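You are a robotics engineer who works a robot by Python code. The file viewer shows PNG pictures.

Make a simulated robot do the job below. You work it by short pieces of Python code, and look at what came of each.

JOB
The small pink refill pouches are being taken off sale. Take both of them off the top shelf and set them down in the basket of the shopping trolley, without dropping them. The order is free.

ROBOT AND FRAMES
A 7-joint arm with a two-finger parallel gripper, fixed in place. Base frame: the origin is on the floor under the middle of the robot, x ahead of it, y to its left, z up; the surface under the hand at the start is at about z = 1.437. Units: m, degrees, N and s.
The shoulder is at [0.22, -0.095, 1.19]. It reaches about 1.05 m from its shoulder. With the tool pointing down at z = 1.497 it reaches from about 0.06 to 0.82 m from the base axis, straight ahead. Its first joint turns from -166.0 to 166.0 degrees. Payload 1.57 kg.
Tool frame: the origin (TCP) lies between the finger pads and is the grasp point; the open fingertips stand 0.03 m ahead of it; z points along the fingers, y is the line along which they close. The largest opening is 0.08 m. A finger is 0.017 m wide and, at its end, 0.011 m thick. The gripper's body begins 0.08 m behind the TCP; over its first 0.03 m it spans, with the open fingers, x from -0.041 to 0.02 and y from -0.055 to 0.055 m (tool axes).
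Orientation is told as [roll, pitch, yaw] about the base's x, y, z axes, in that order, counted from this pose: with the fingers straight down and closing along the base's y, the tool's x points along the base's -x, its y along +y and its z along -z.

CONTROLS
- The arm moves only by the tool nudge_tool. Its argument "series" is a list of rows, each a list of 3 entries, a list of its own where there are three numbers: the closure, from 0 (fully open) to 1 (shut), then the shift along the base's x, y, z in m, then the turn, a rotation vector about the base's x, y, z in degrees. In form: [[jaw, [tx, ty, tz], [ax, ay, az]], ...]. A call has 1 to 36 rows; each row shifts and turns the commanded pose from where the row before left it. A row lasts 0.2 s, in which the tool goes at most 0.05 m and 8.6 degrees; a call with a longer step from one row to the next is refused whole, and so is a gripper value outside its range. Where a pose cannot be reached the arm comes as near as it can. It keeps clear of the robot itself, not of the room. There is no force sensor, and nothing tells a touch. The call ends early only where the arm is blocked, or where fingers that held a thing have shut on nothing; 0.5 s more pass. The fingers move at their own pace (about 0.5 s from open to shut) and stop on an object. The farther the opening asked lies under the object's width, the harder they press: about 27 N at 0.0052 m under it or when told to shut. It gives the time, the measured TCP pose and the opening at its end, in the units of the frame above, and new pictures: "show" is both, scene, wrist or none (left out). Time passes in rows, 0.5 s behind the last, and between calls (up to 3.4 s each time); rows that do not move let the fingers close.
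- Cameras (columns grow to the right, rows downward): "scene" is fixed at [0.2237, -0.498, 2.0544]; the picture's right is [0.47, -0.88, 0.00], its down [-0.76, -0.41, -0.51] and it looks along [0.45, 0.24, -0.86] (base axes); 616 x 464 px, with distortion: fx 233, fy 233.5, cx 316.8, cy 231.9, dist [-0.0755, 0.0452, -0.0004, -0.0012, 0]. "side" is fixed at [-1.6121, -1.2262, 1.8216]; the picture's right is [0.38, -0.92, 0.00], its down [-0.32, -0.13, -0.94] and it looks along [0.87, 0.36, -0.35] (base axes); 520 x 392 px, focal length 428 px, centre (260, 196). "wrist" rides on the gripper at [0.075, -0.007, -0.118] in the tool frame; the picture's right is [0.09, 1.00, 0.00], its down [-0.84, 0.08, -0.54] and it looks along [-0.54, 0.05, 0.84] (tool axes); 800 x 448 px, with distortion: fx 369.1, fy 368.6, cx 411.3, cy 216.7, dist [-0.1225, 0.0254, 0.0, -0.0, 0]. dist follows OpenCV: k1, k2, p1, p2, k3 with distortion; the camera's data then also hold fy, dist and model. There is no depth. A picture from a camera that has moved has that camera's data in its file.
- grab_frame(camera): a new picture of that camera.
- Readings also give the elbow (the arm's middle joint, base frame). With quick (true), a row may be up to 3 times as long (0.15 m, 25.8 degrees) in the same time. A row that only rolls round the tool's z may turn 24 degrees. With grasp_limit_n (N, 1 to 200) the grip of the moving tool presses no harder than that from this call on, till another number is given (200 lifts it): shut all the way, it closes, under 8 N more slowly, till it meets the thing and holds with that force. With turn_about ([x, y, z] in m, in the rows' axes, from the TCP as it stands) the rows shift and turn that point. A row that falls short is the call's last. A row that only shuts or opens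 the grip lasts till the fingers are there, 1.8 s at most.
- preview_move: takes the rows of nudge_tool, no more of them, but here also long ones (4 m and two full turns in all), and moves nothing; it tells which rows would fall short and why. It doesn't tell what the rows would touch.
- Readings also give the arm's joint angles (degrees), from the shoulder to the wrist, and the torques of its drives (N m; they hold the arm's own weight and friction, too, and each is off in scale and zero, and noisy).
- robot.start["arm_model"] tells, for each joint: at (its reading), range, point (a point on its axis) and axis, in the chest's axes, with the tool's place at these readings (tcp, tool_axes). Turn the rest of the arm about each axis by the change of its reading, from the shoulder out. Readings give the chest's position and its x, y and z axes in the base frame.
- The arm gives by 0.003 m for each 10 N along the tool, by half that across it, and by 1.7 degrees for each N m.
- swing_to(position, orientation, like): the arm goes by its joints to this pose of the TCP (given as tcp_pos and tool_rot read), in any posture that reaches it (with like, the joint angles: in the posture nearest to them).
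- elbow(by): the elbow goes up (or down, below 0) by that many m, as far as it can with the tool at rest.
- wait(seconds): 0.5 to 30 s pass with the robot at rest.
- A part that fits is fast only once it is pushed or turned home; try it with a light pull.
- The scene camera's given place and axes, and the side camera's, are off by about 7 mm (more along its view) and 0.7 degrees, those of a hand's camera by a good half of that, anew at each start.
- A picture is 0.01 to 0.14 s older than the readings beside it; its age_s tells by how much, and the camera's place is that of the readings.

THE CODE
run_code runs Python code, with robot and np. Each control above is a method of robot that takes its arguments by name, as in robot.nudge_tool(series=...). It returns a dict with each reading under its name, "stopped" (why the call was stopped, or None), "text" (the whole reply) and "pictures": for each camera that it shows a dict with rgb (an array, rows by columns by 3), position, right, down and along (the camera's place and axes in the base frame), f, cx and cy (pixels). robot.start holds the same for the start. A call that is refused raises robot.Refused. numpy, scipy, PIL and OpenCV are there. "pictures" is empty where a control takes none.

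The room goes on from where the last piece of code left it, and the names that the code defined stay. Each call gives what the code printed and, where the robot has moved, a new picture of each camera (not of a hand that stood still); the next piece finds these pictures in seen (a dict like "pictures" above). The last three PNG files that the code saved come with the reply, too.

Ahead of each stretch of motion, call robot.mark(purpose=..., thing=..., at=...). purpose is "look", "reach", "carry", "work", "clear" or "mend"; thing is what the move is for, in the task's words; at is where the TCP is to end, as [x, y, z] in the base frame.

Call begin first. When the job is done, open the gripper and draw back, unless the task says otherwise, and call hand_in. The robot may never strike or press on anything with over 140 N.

Request:
begin()

```text
The code runs in /workdir/runs/start0.
time_s: 0.0
tcp_pos: [0.5167, 0.0103, 1.4504]
tool_rot: [0.0, 0.0, -0.1]
width: 0.0802
joint angles: [-12.1, -14.6, 5.4, 102.3, -35.6, 112.7, -19.5]
joint torques: [-0.42, -5.84, 0.5, -11.66, 0.03, 0.01, -0.04]
elbow: [0.1502, -0.1066, 1.6214]
chest position: [0.22, -0.0001, 1.1893]
chest axes: [[1.0, 0.0, -0.0007], [0.0, 1.0, 0.0005], [0.0007, -0.0005, 1.0]]
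at 0 s; pictures: scene, wrist, side
```

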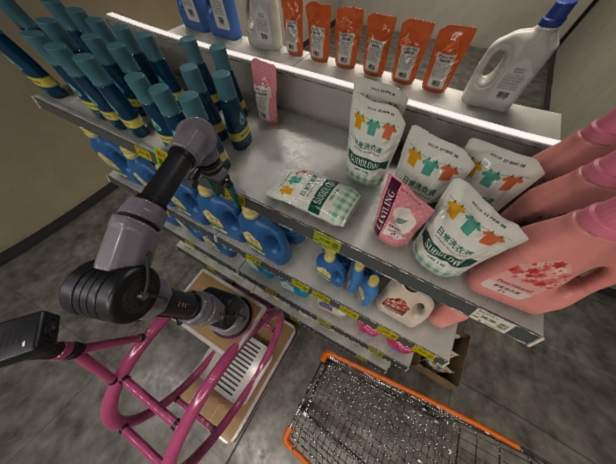

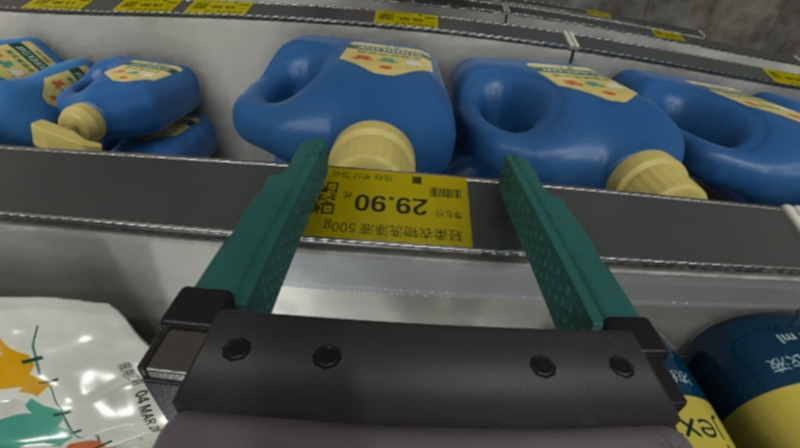

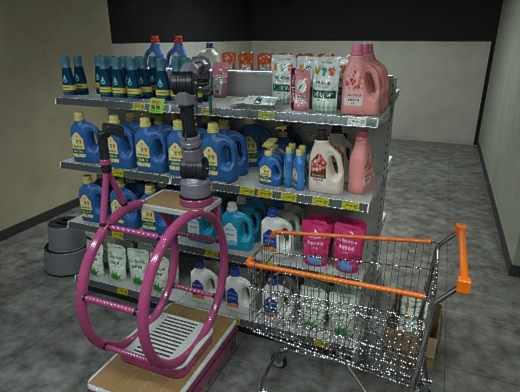

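```python
from PIL import Image
import cv2
S=robot.start
print(S.keys())
print(S['arm_model'])
for k,p in S['pictures'].items():
    print(k,{a:b for a,b in p.items() if a!='rgb'})
def crop(p,box,s,name):
    im=Image.fromarray(p['rgb'] if isinstance(p,dict) else p).crop(box)
    im=im.resize((im.width*s,im.height*s),Image.BICUBIC); im.save(name)
P=S['pictures']
crop(P['scene'],(200,20,560,300),4,'a.png')
crop(P['side'],(160,20,420,150),6,'b.png')
crop(P['side'],(220,190,500,392),5,'c.png')
```

```text
dict_keys(['stopped', 'text', 'time_s', 'tcp_pos', 'tool_rot', 'width', 'joint angles', 'joint torques', 'elbow', 'chest position', 'chest axes', 'pictures', 'arm_model'])
{'at': [-12.1, -14.61, 5.43, 102.28, -35.57, 112.73, -19.52], 'range': [[-164.0, 164.0], [-84.0, 118.0], [-147.0, 147.0], [2.0, 147.0], [-164.0, 164.0], [-164.0, 164.0], [-172.0, 172.0]], 'point': [[-0.0007, -0.0945, -0.1493], [-0.0008, -0.0945, 0.0007], [-0.0331, -0.1013, 0.1268], [-0.0709, -0.1053, 0.4314], [0.0449, -0.068, 0.4768], [0.2947, 0.0104, 0.4873], [0.2948, 0.0104, 0.4173]], 'axis': [[0.0007, -0.0005, -1.0], [-0.2096, 0.9778, -0.0006], [-0.2472, -0.0524, 0.9675], [-0.2982, 0.9542, -0.0245], [0.9534, 0.299, 0.04], [0.2897, 0.8159, -0.5004], [0.0006, -0.0005, -1.0]], 'slides': [False, False, False, False, False, False, False], 'tcp': [0.2948, 0.0103, 0.2623], 'tool_axes': [[-1.0, 0.0001, -0.0006], [0.0001, 1.0, -0.0005], [0.0006, -0.0005, -1.0]]}
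scene {'position': array([ 0.2237, -0.498 ,  2.0544]), 'right': array([ 0.4738, -0.8806,  0.    ]), 'down': array([-0.7552, -0.4063, -0.5145]), 'along': array([ 0.4531,  0.2438, -0.8575]), 'f': 233.0, 'cx': 316.8, 'cy': 231.9, 'fy': 233.5, 'dist': array([-0.0755,  0.0452, -0.0004, -0.0012,  0.    ]), 'model': 'radial', 'age_s': 0.04}
wrist {'position': array([0.4416, 0.0026, 1.569 ]), 'right': array([-0.0936,  0.9957,  0.    ]), 'down': array([0.8367, 0.0787, 0.542 ]), 'along': array([ 0.5395,  0.0507, -0.8404]), 'f': 369.1, 'cx': 411.3, 'cy': 216.7, 'fy': 368.6, 'dist': array([-0.1225,  0.0254,  0.    , -0.    ,  0.    ]), 'model': 'radial', 'age_s': 0.035}
side {'position': array([-1.6121, -1.2262,  1.8216]), 'right': array([ 0.3823, -0.924 ,  0.    ]), 'down': array([-0.3214, -0.133 , -0.9376]), 'along': array([ 0.8663,  0.3584, -0.3478]), 'f': 428.2, 'cx': 260.0, 'cy': 196.0, 'age_s': 0.08}
at 0 s; pictures: a.png, b.png, c.png
```

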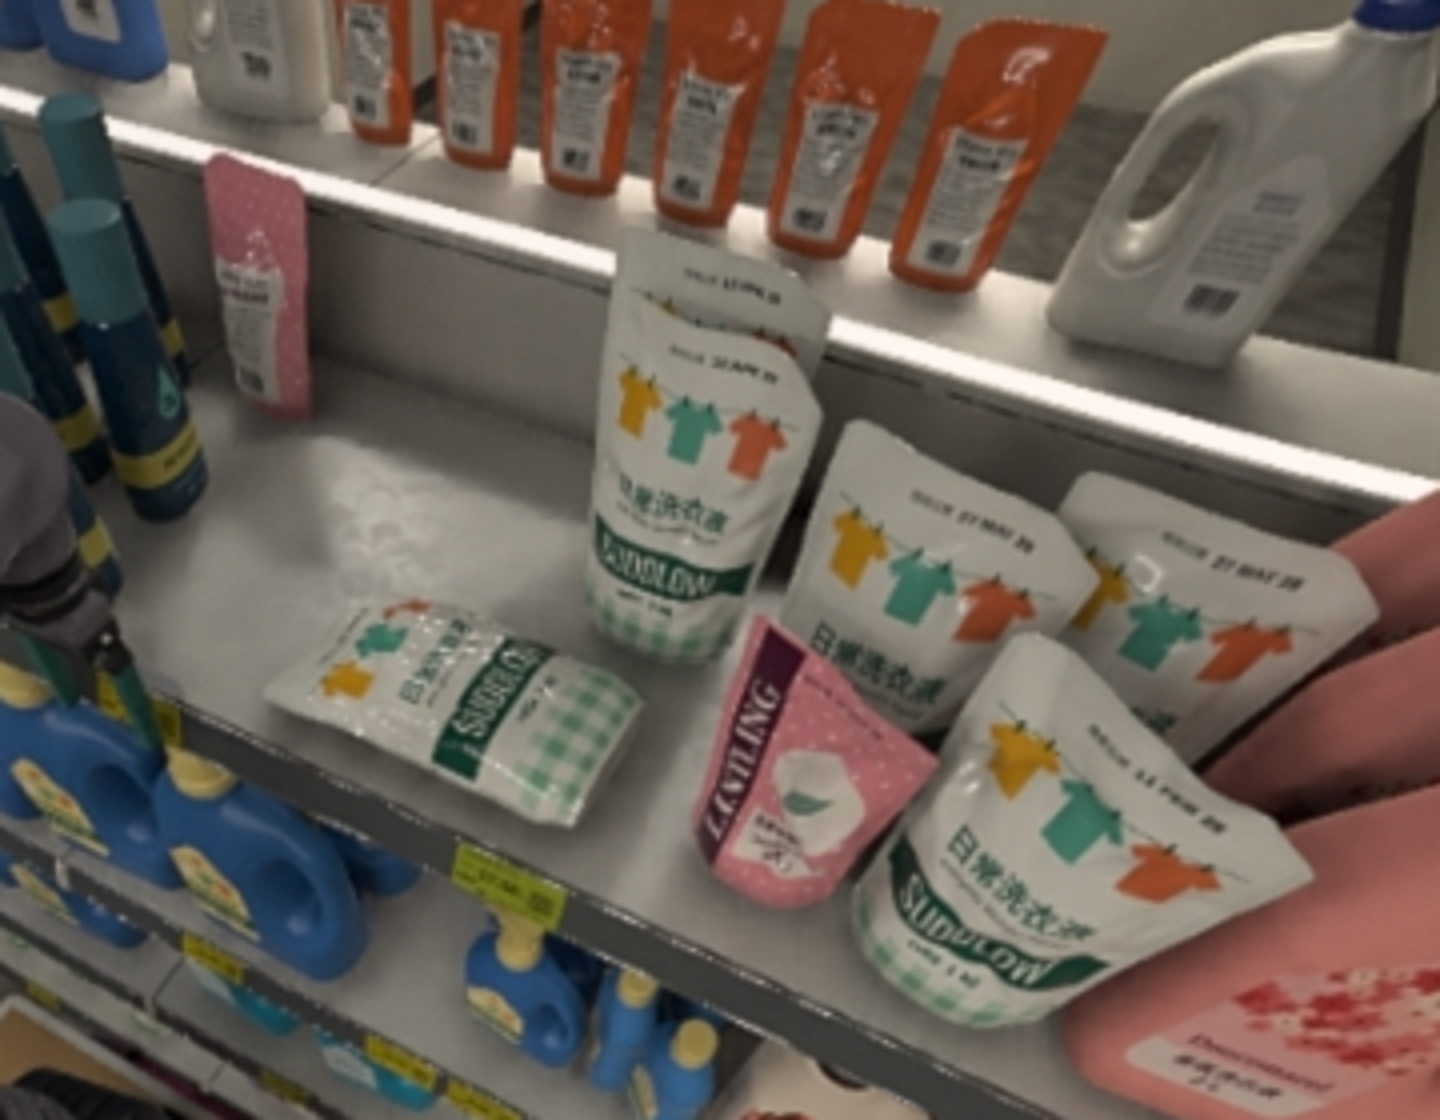

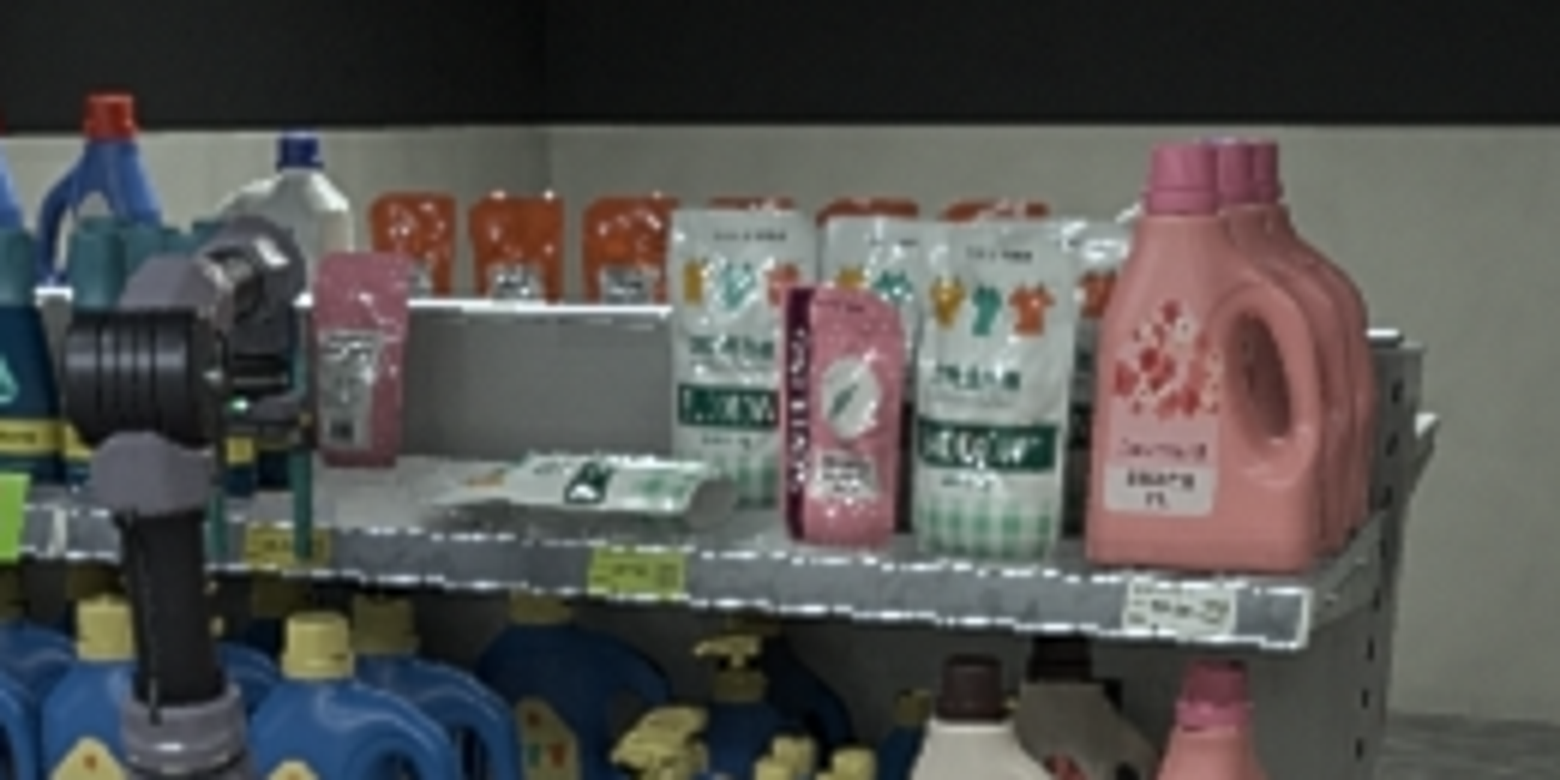

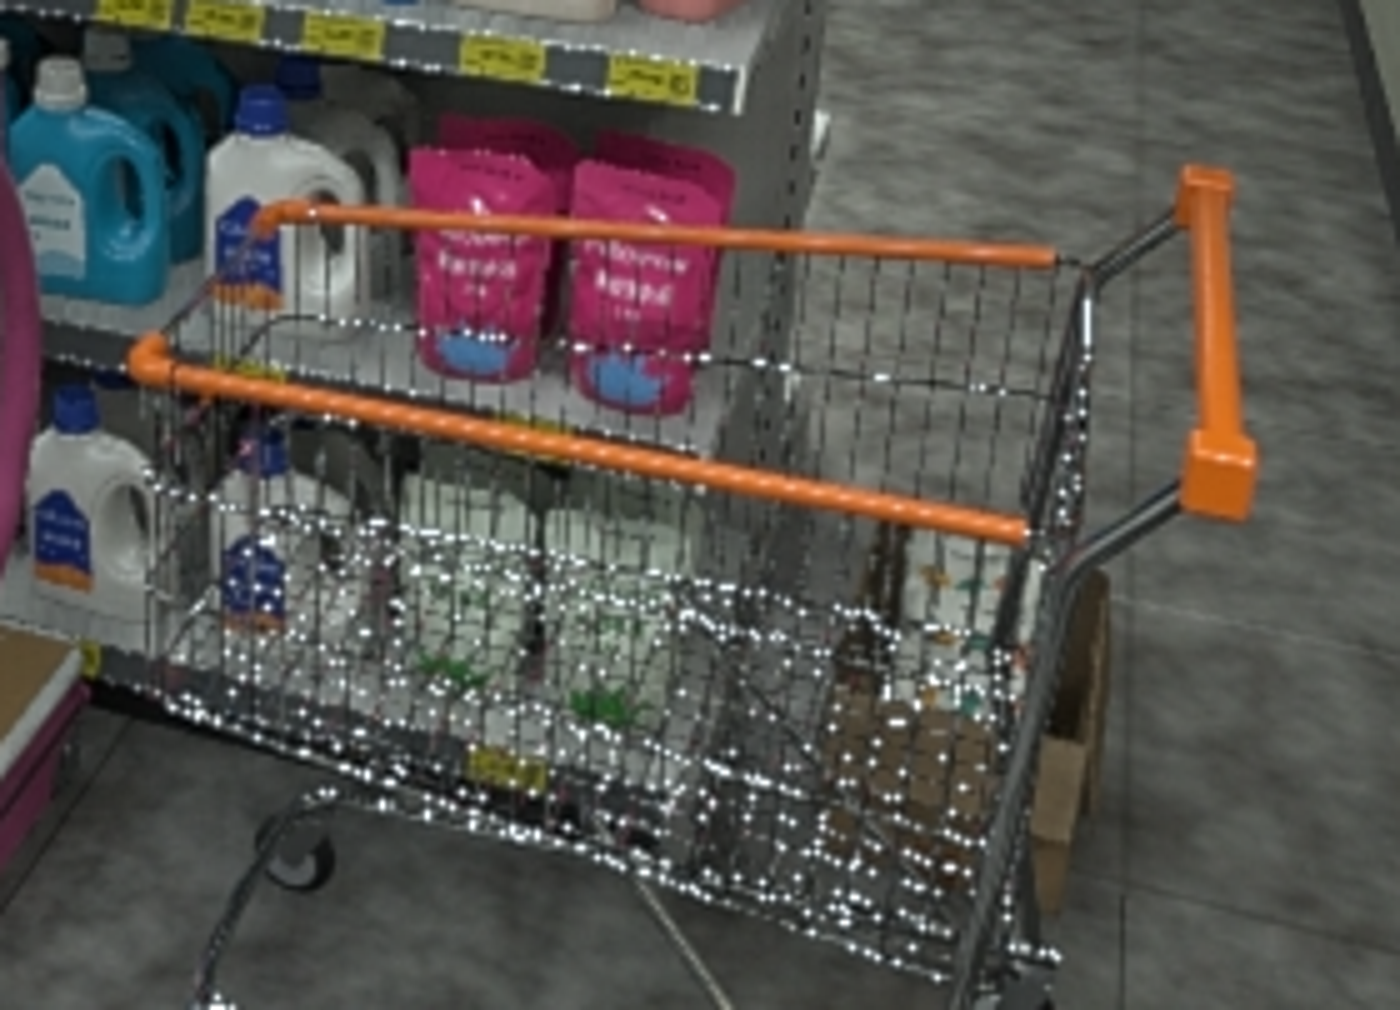

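```python
def K(p): return np.array([[p['f'],0,p['cx']],[0,p.get('fy',p['f']),p['cy']],[0,0,1.]])
def D(p): return np.array(p.get('dist',np.zeros(5)),float)
def Rm(p): return np.array([p['right'],p['down'],p['along']],float)
def ray(p,u,v):
    x=cv2.undistortPointsIter(np.array([[[u,v]]],float),K(p),D(p),None,None,(3,100,1e-9))[0,0]
    d=Rm(p).T@np.array([x[0],x[1],1]); return np.array(p['position'],float),d/np.linalg.norm(d)
def proj(p,X):
    X=np.atleast_2d(X).astype(float); c=(X-p['position'])@Rm(p).T
    return cv2.projectPoints(c,np.zeros(3),np.zeros(3),K(p),D(p))[0][:,0]
def onz(p,u,v,z):
    o,d=ray(p,u,v); return o+d*(z-o[2])/d[2]
def onx(p,u,v,x):
    o,d=ray(p,u,v); return o+d*(x-o[0])/d[0]
def tri(*obs):
    A=np.zeros((3,3));b=np.zeros(3);rs=[]
    for p,u,v in obs:
        o,d=ray(p,u,v);M=np.eye(3)-np.outer(d,d);A+=M;b+=M@o;rs.append((o,M))
    X=np.linalg.solve(A,b); return X.round(4),[round(float(np.linalg.norm(M@(X-o))),4) for o,M in rs]
def avg(cam,n=6):
    fr=[robot.grab_frame(camera=cam) for i in range(n)]
    ps=[f['pictures'][cam] for f in fr]
    p=dict(ps[-1]); p['rgb']=np.mean([q['rgb'] for q in ps],0).round().astype(np.uint8); return p
sc=avg('scene'); sd=avg('side'); wr0=P['wrist']
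from PIL import ImageDraw
def gcrop(p,box,s,name,step=10,pts=None):
    im=Image.fromarray(p['rgb']).crop(box); im=im.resize((im.width*s,im.height*s),Image.BICUBIC)
    d=ImageDraw.Draw(im)
    for u in range((box[0]//step+1)*step,box[2],step):
        x=(u-box[0]+.5)*s; d.line([x,0,x,8],fill='yellow'); d.text((x+2,8),str(u),fill='yellow')
        for v in range((box[1]//step+1)*step,box[3],step):
            y=(v-box[1]+.5)*s; d.ellipse([x-1,y-1,x+1,y+1],fill='cyan')
    for v in range((box[1]//step+1)*step,box[3],step):
        y=(v-box[1]+.5)*s; d.line([0,y,8,y],fill='yellow'); d.text((10,y-4),str(v),fill='yellow')
    if pts is not None:
        for u,v in proj(p,np.array(pts)):
            x=(u-box[0]+.5)*s;y=(v-box[1]+.5)*s; d.ellipse([x-3,y-3,x+3,y+3],outline='lime')
    im.save(name)
gcrop(sc,(230,45,310,135),11,'a.png')
gcrop(sc,(355,155,455,260),10,'b.png')
gcrop(sd,(200,45,345,125),11,'c.png')
```

```text
at 0 s; pictures: a.png, b.png, c.png
```

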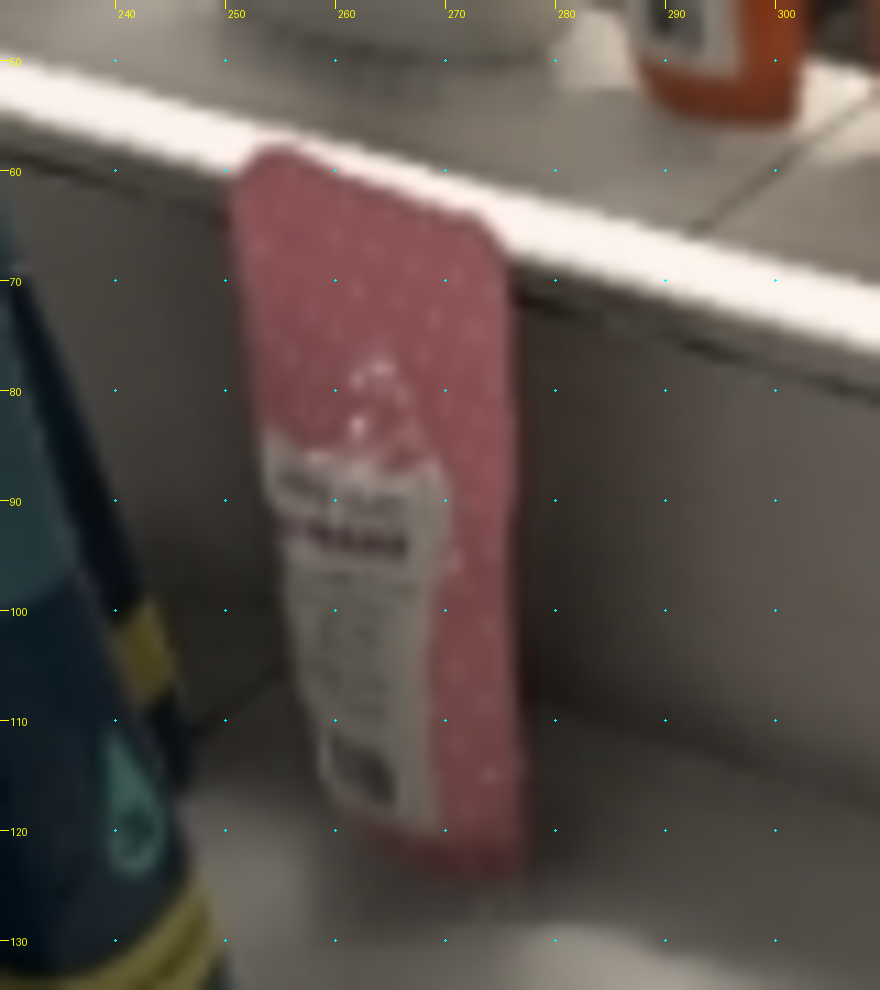

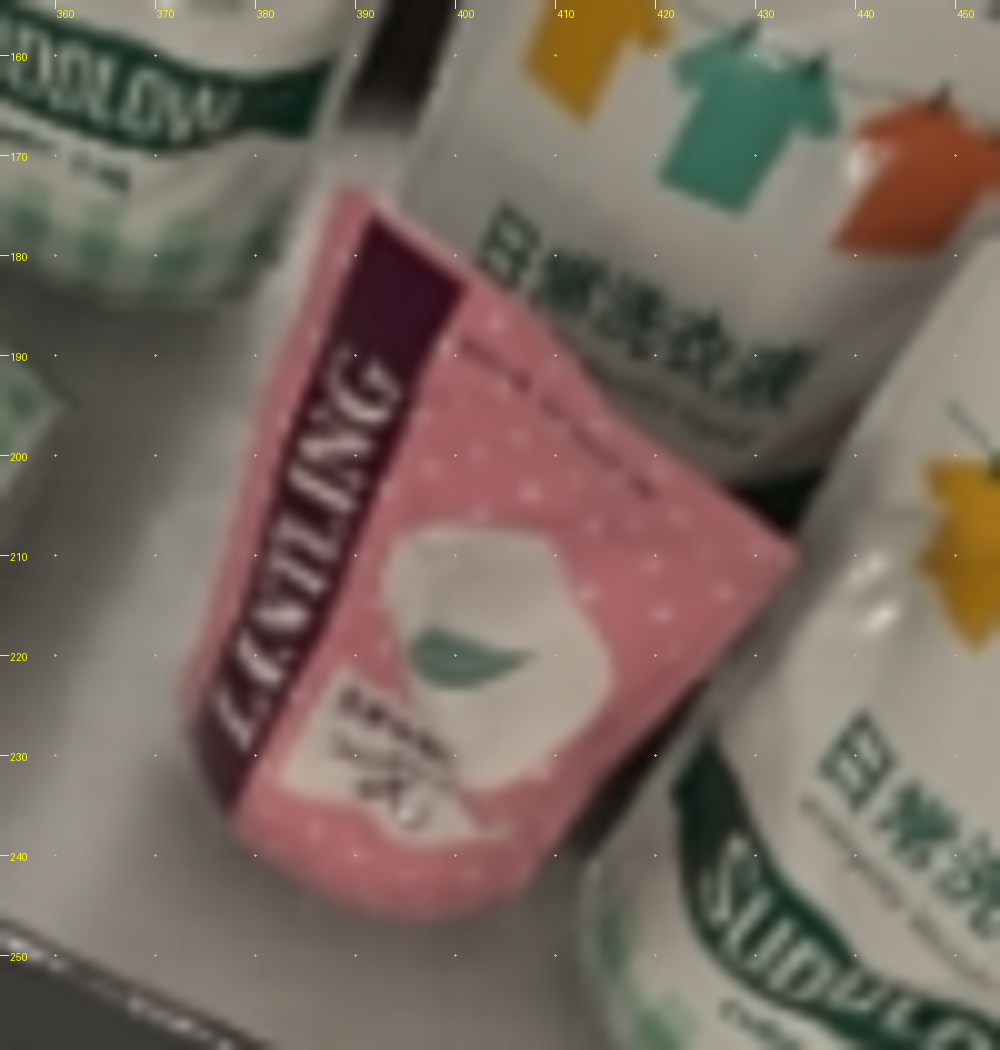

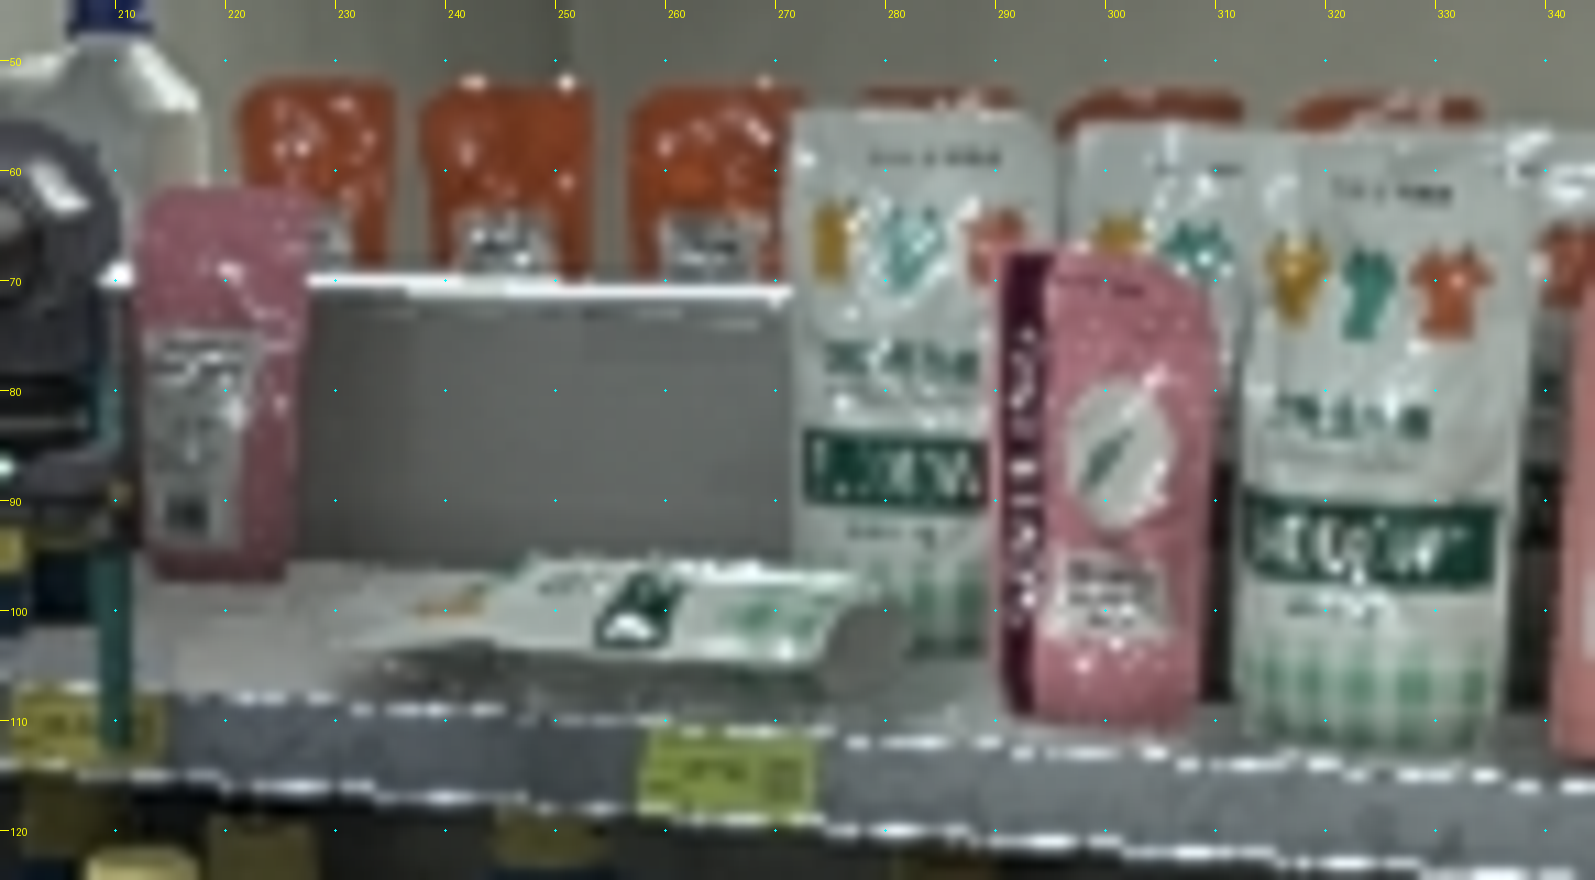

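```python
def T2(a,b): return tri((sc,*a),(sd,*b))
print('A(front) TL',T2((388.5,172.7),(289.7,67.3)))
print('A stripe top L',T2((391.8,175.7),(290.8,67.5)),'R',T2((401.2,183),(295,67.6)))
print('A TR low',T2((434.5,210),(310,72.5)))
print('A leaf',T2((400.5,220.3),(300,86.3)))
print('A bottom',onz(sc,394,246.5,1.437),onz(sc,373,228,1.437),onz(sc,407,243,1.437),onz(sd,301,111,1.437))
print('B TL',T2((254,57.5),(214.5,61.6)),'TR',T2((273,64),(227,62)))
print('B barcode',T2((262.5,114.5),(216.5,91)))
print('B bottom',T2((277,124),(225.3,97)),onz(sc,277,124,1.437),onz(sc,260,119,1.437),onz(sc,268,123,1.437))
print('label',T2((314.5,231),(258,110.5)),T2((341.5,242),(274,111.5)))
print('white front TL',T2((457,178),(313.5,57)),'TR',T2((528,239),(339,62)))
print('white row1 TL',T2((354.5,93),(271.5,54.5)))
print('white row2 TL',T2((413,125),(297,55.5)))
print('back wall foot',onz(sc,280,109,1.437),onz(sc,305,117,1.437))
gcrop(sc,(270,330,580,464),5,'a.png',20)
gcrop(sc,(330,60,616,330),5,'b.png',20)
gcrop(sc,(120,10,300,220),6,'c.png',20)
```

```text
A(front) TL (array([ 0.6456, -0.4611,  1.6704]), [0.0023, 0.0023])
A stripe top L (array([ 0.64  , -0.47  ,  1.6701]), [0.0014, 0.0014]) R (array([ 0.6287, -0.4965,  1.6706]), [0.0021, 0.0021])
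A TR low (array([ 0.6101, -0.5851,  1.6495]), [0.0016, 0.0016])
A leaf (array([ 0.6054, -0.533 ,  1.578 ]), [0.0035, 0.0035])
A bottom [ 0.61488211 -0.5509969   1.437     ] [ 0.64600168 -0.47101281  1.437     ] [ 0.64524688 -0.58257149  1.437     ] [ 0.68745157 -0.52130765  1.437     ]
B TL (array([0.9695, 0.1625, 1.6727]), [0.0003, 0.0003]) TR (array([0.9563, 0.0675, 1.6738]), [0.0026, 0.0026])
B barcode (array([0.9101, 0.1242, 1.4939]), [0.0009, 0.0009])
B bottom (array([0.9281, 0.0708, 1.456 ]), [0.0011, 0.0011]) [0.95057713 0.09012482 1.437     ] [0.94638238 0.17833447 1.437     ] [0.93834941 0.12935074 1.437     ]
label (array([ 0.5439, -0.3202,  1.4488]), [0.0021, 0.0021]) (array([ 0.5495, -0.4095,  1.4478]), [0.0033, 0.0033])
white front TL (array([ 0.6404, -0.5916,  1.7244]), [0.002, 0.002]) TR (array([ 0.5758, -0.7399,  1.7049]), [0.0029, 0.0029])
white row1 TL (array([ 0.8191, -0.2916,  1.7276]), [0.0006, 0.0006])
white row2 TL (array([ 0.7596, -0.4655,  1.7267]), [0.0002, 0.0002])
back wall foot [1.05359153 0.14197451 1.437     ] [1.05291434 0.00787203 1.437     ]
at 0 s; pictures: a.png, b.png, c.png
```

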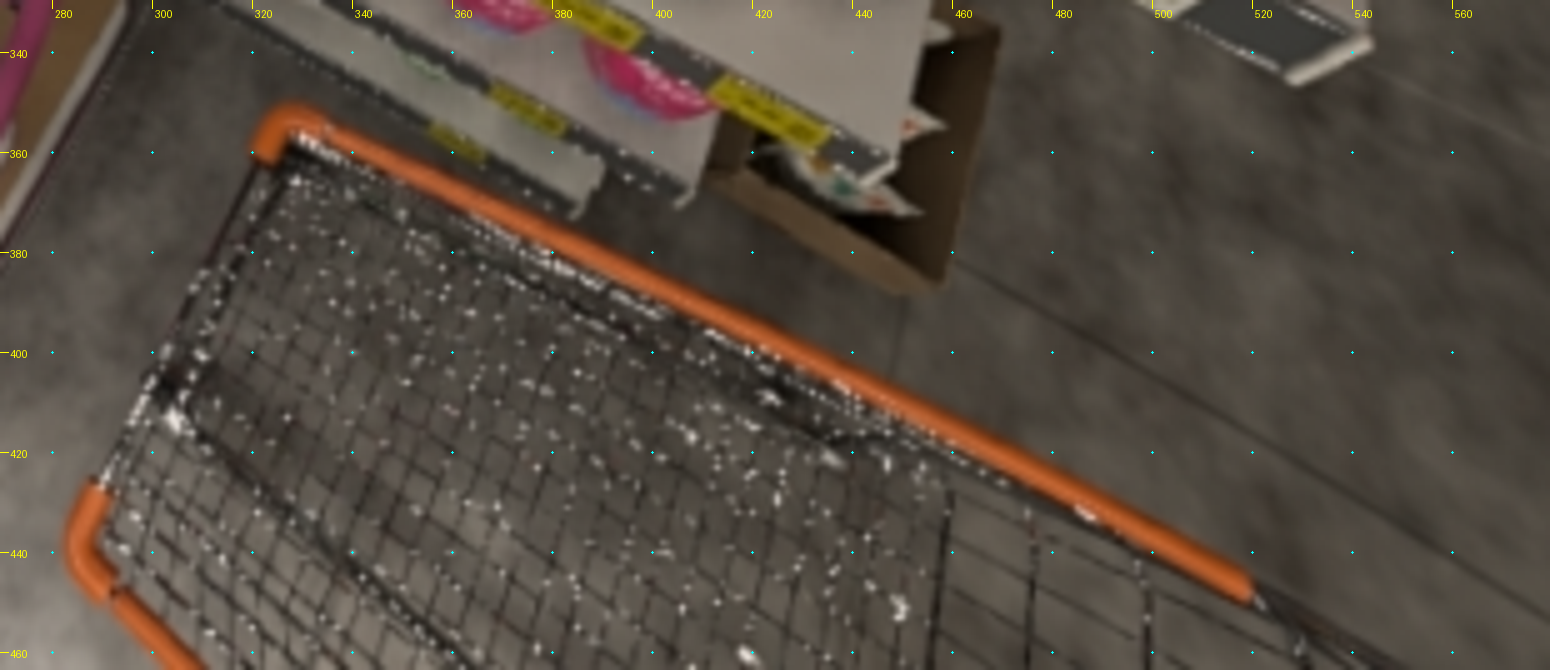

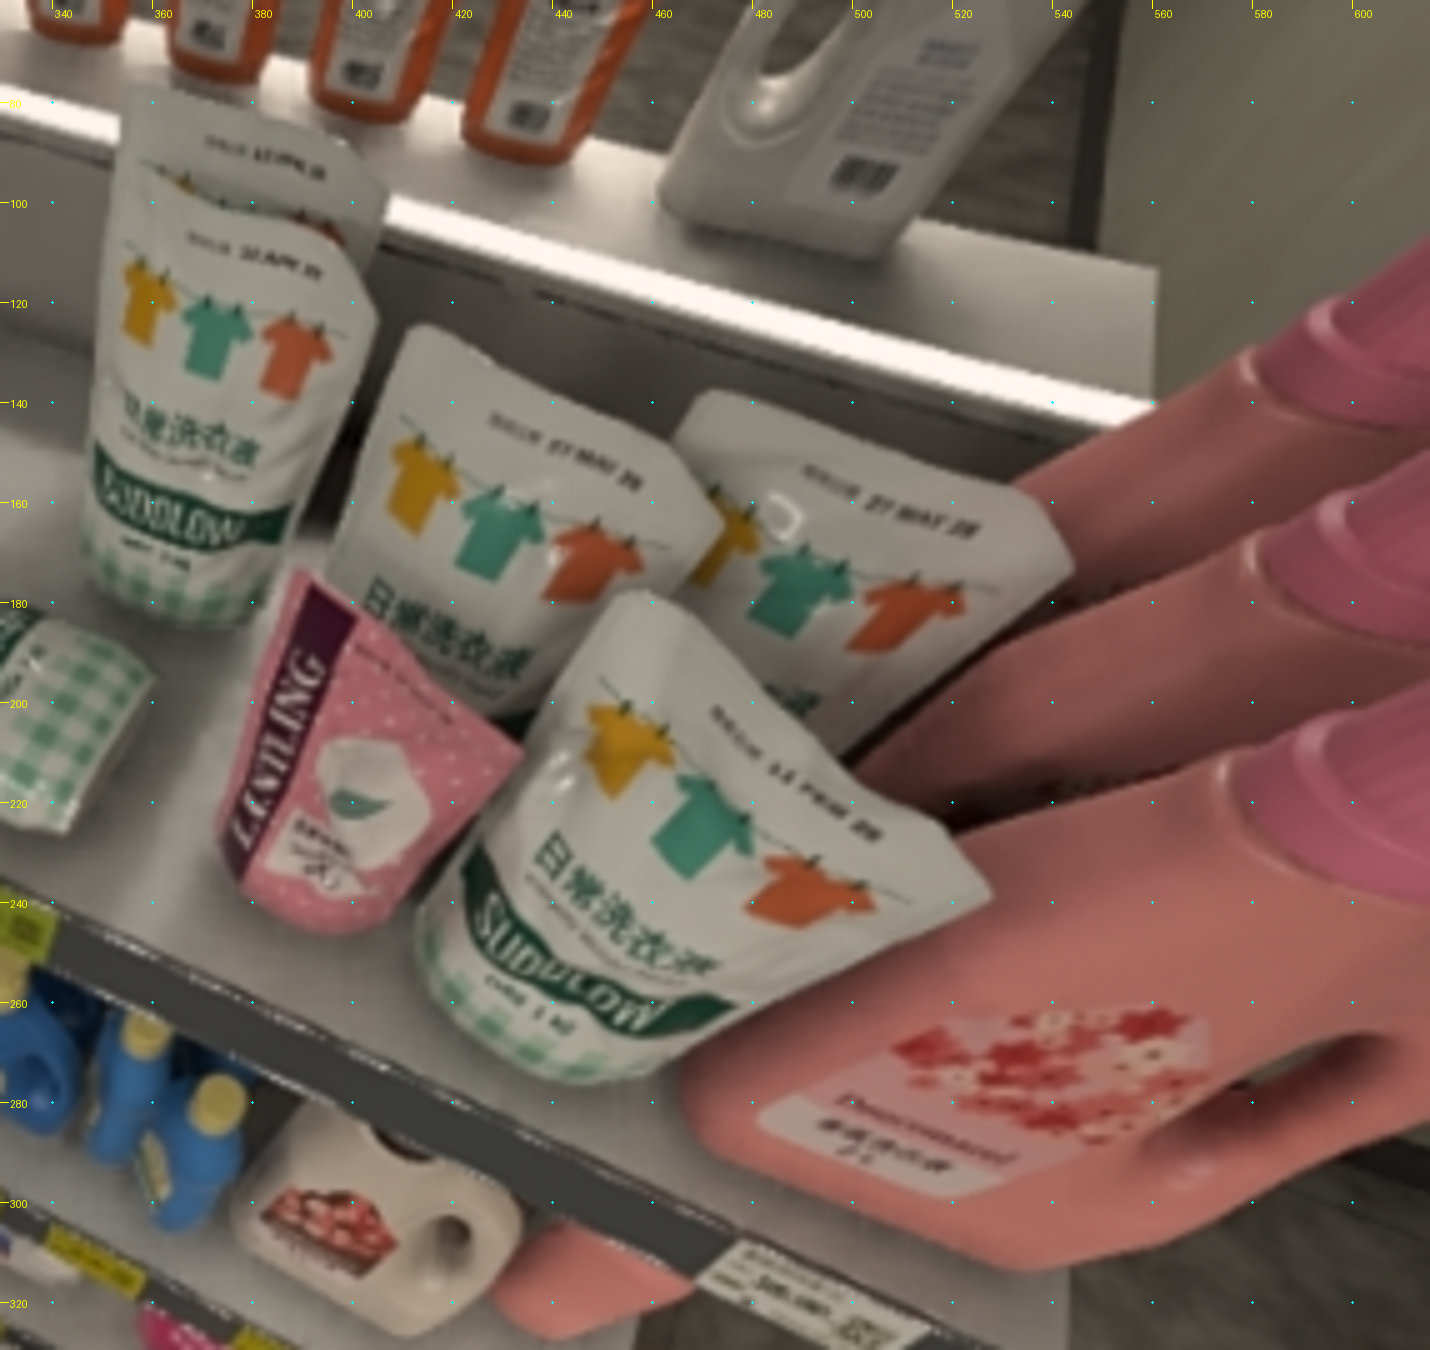

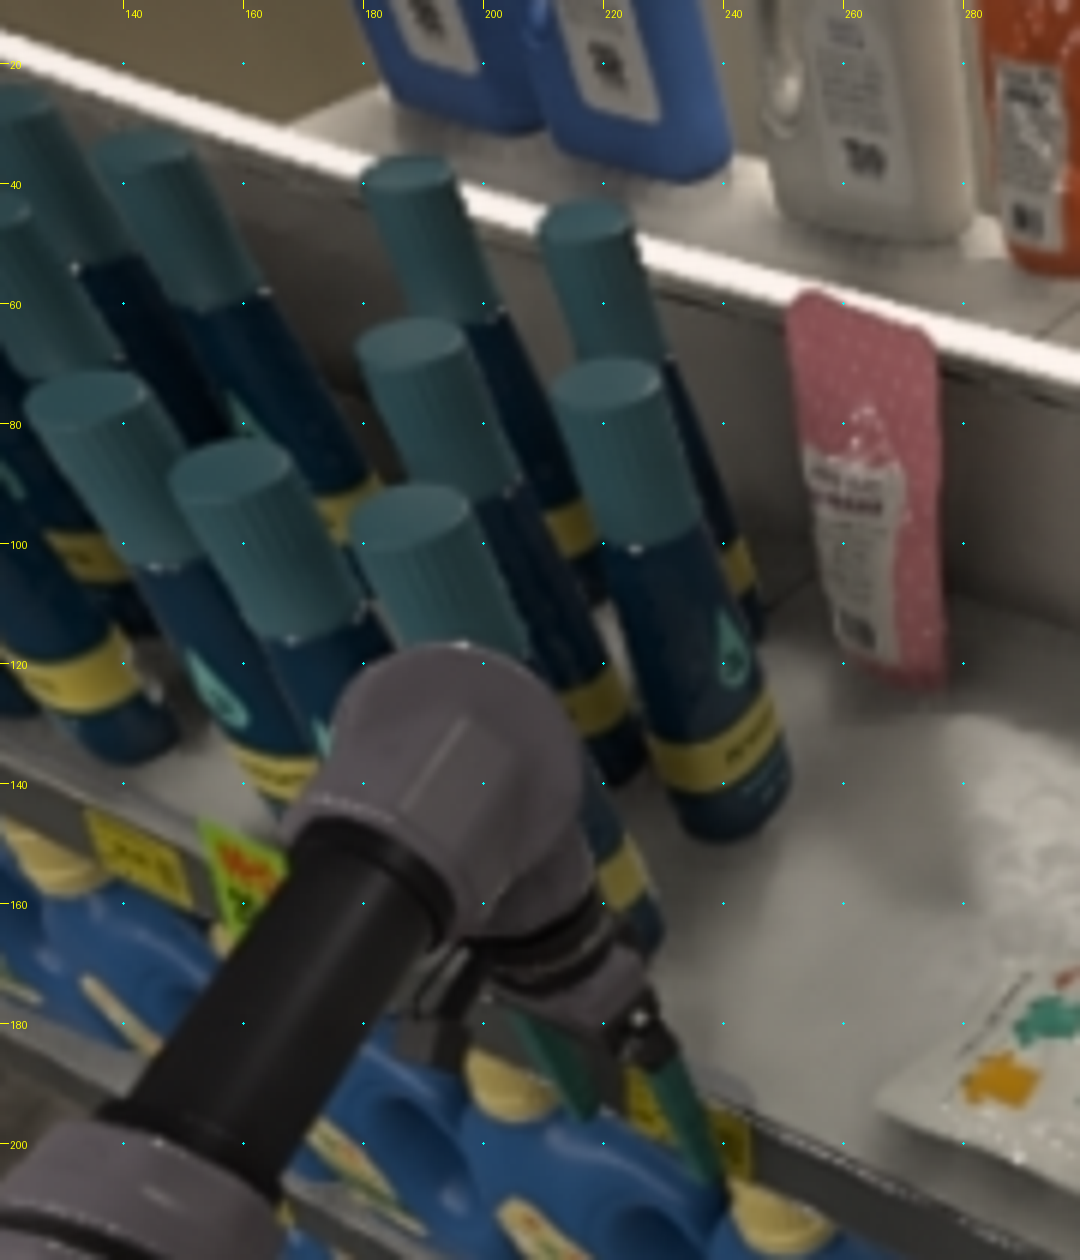

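```python
tips=np.array([[0.5167,0.0103+0.0455,1.4204],[0.5167,0.0103-0.0455,1.4204],[0.5167,0.0103,1.4504],[0.5148,0.0104,1.6766]])
print(proj(sc,tips),proj(sd,tips),proj(wr0,tips[:3]))
gcrop(sc,(170,110,270,225),10,'a.png',10,tips)
gcrop(sd,(160,45,235,125),13,'b.png',10,tips)
gcrop(sd,(235,215,480,392),6,'c.png',10)
```

```text
[[217.82479117 197.75617104]
 [238.06507142 207.49368032]
 [224.90346542 196.99636808]
 [195.06197146 140.57329596]] [[195.02514634 112.13014212]
 [209.08225153 113.1453121 ]
 [201.75606009 107.2899985 ]
 [199.6044259   65.47743482]] [[511.19099181 187.34734473]
 [311.55357279 170.58185565]
 [412.97387667 214.50002988]]
at 0 s; pictures: a.png, b.png, c.png
```

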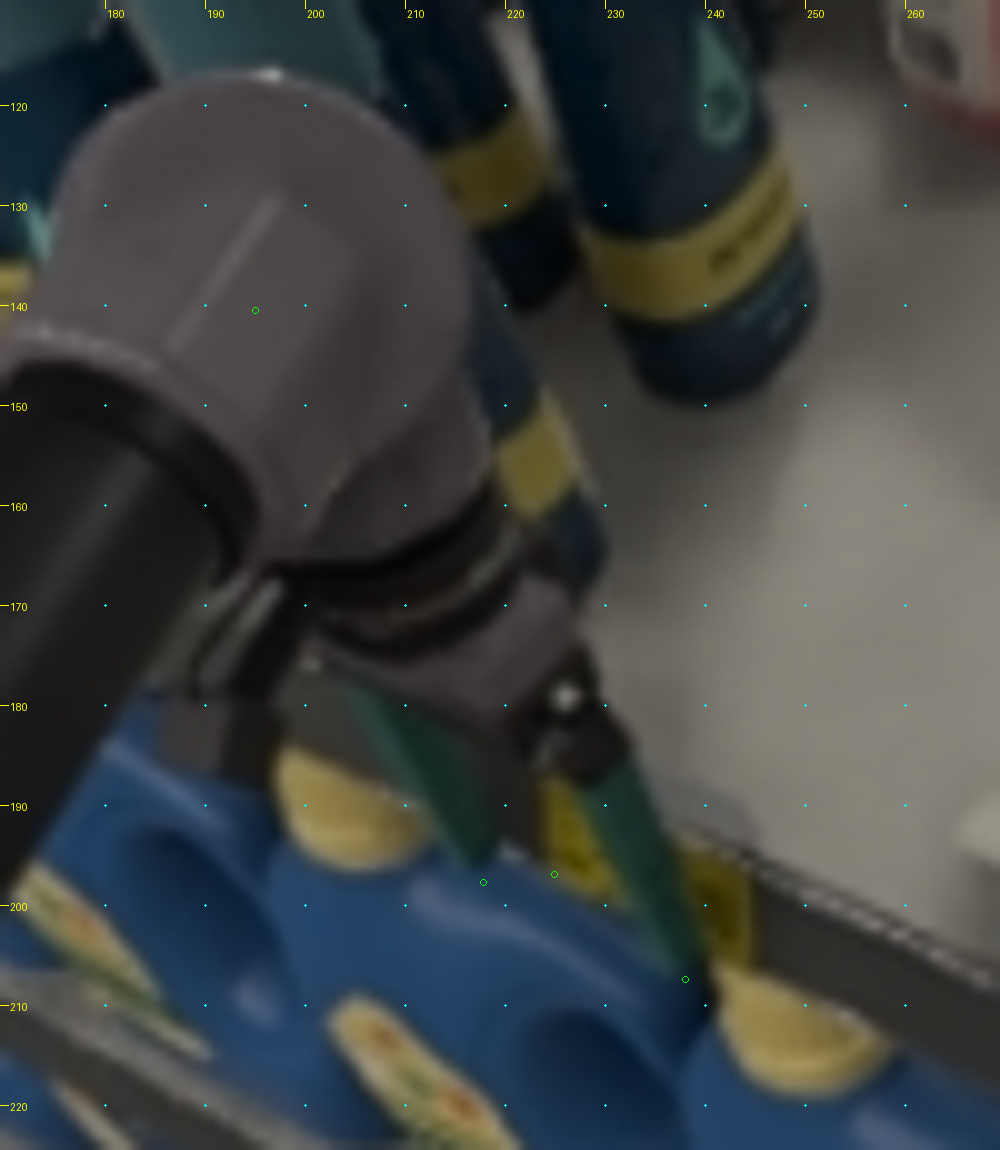

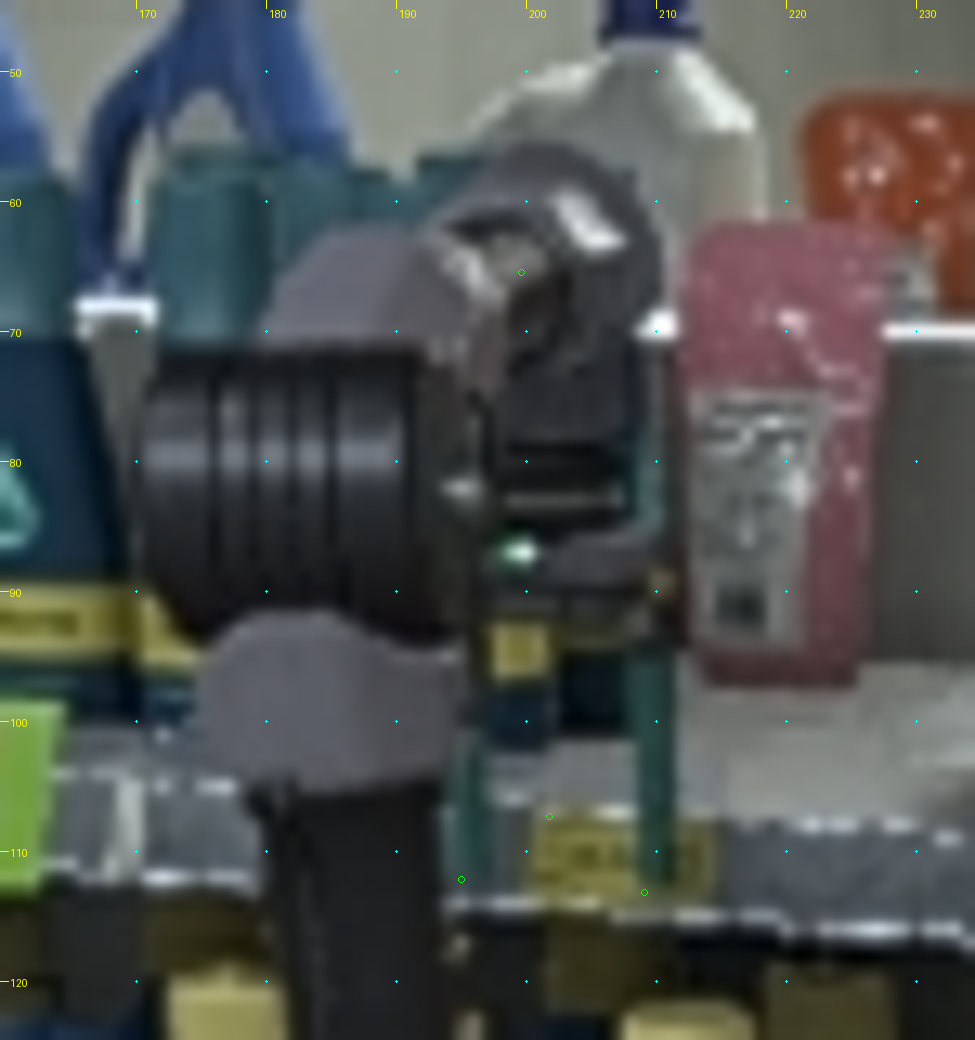

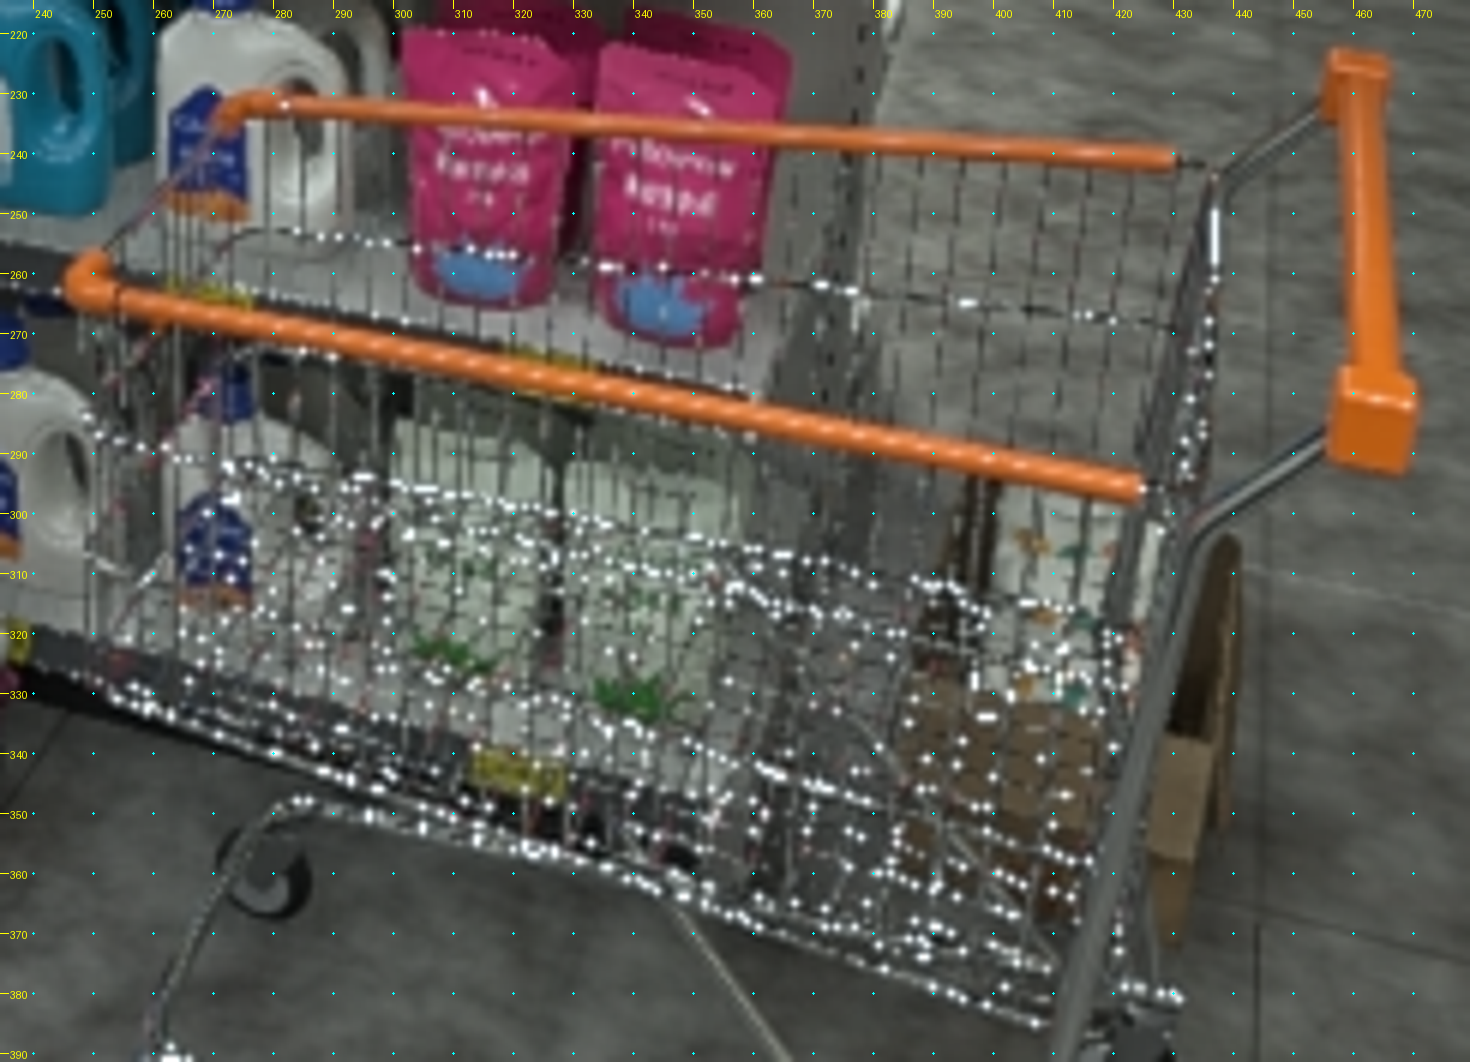

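```python
print('far front corner',T2((327,353),(274,231.8)))
print('near front corner',T2((285.5,440),(248,262)))
print('far rail end',T2((519,447),(430,241)))
print('far cap end',T2((322.5,362),(271.5,235)),'near cap end',T2((289,426.5),(250,258)))
print('near rail end',onz(sd,424,296,0.87))
print('floor near-front corner',T2((304,410),(252,330)))
print('floor far-front corner',T2((329,364),(273,293)))
print('floor far-back?',T2((459,428),(418,320)))
for z in (0.5,0.55,0.6): print(z,onz(sd,252,330,z),onz(sd,330,358,z),onz(sd,408,385,z),onz(sc,360,462,z),onz(sc,304,410,z))
print('bottles')
for uv in [(220.5,73),(217,46),(188,95),(188,66.5),(187.5,38),(158,87)]:
    print(uv,onz(sc,*uv,1.71).round(3))
print(onz(sc,239.5,150,1.45),onz(sc,251,139,1.45),onz(sc,231,142,1.45))
print('strip',onz(sd,250,71,1.6),onx(sd,250,71,1.03),onx(sc,300,73,1.03),onz(sc,280,109,1.45))
print('orange',T2((321,62),(245,78)), T2((405,17),(297,53)))
print('jug cap',onz(sc,590,225,1.78),onx(sd,357,44,0.62))
```

```text
far front corner (array([ 0.304 , -0.5109,  0.8626]), [0.002, 0.002])
near front corner (array([-0.0483, -0.5127,  0.8654]), [0.0071, 0.0071])
far rail end (array([ 0.3667, -1.2686,  0.9221]), [0.0034, 0.0034])
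far cap end (array([ 0.2618, -0.5114,  0.8628]), [0.0036, 0.0036]) near cap end (array([-0.0069, -0.5036,  0.8632]), [0.0077, 0.0077])
near rail end [-0.03775767 -1.27077928  0.87      ]
floor near-front corner (array([ 0.008 , -0.523 ,  0.4549]), [0.0094, 0.0094])
floor far-front corner (array([ 0.2749, -0.5369,  0.5127]), [0.0135, 0.0135])
floor far-back? (array([ 0.3376, -1.2776,  0.5059]), [0.0077, 0.0077])
0.5 [-0.04859109 -0.53770509  0.5       ] [-0.09356998 -0.93078814  0.5       ] [-0.12576883 -1.2603291   0.5       ] [-0.02790602 -0.87946887  0.5       ] [ 0.01757214 -0.53074053  0.5       ]
0.55 [-0.10774322 -0.56375287  0.55      ] [-0.15102042 -0.94196444  0.55      ] [-0.1820011 -1.2590379  0.55     ] [-0.01981267 -0.86719825  0.55      ] [ 0.0242026  -0.52968738  0.55      ]
0.6 [-0.16689534 -0.58980065  0.6       ] [-0.20847086 -0.95314073  0.6       ] [-0.23823336 -1.2577467   0.6       ] [-0.01171933 -0.85492764  0.6       ] [ 0.03083307 -0.52863422  0.6       ]
bottles
(220.5, 73) [0.765 0.127 1.71 ]
(217, 46) [0.907 0.265 1.71 ]
(188, 95) [0.626 0.125 1.71 ]
(188, 66.5) [0.749 0.246 1.71 ]
(187.5, 38) [0.905 0.401 1.71 ]
(158, 87) [0.617 0.232 1.71 ]
[0.72772033 0.11541803 1.45      ] [0.80255974 0.11588825 1.45      ] [0.75020212 0.17682207 1.45      ]
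strip [1.23264791 0.02632127 1.6       ] [ 1.03       -0.0629031   1.61578585] [1.03       0.00687328 1.6294654 ] [1.0361173  0.12849918 1.45      ]
orange (array([1.3426, 0.0979, 1.5391]), [0.0159, 0.0159]) (array([ 1.4672, -0.2376,  1.7152]), [0.0007, 0.0007])
jug cap [ 0.56319112 -0.75780876  1.78      ] [ 0.62       -0.81555253  1.79027066]
at 0 s; pictures: none, as the robot has not moved
```

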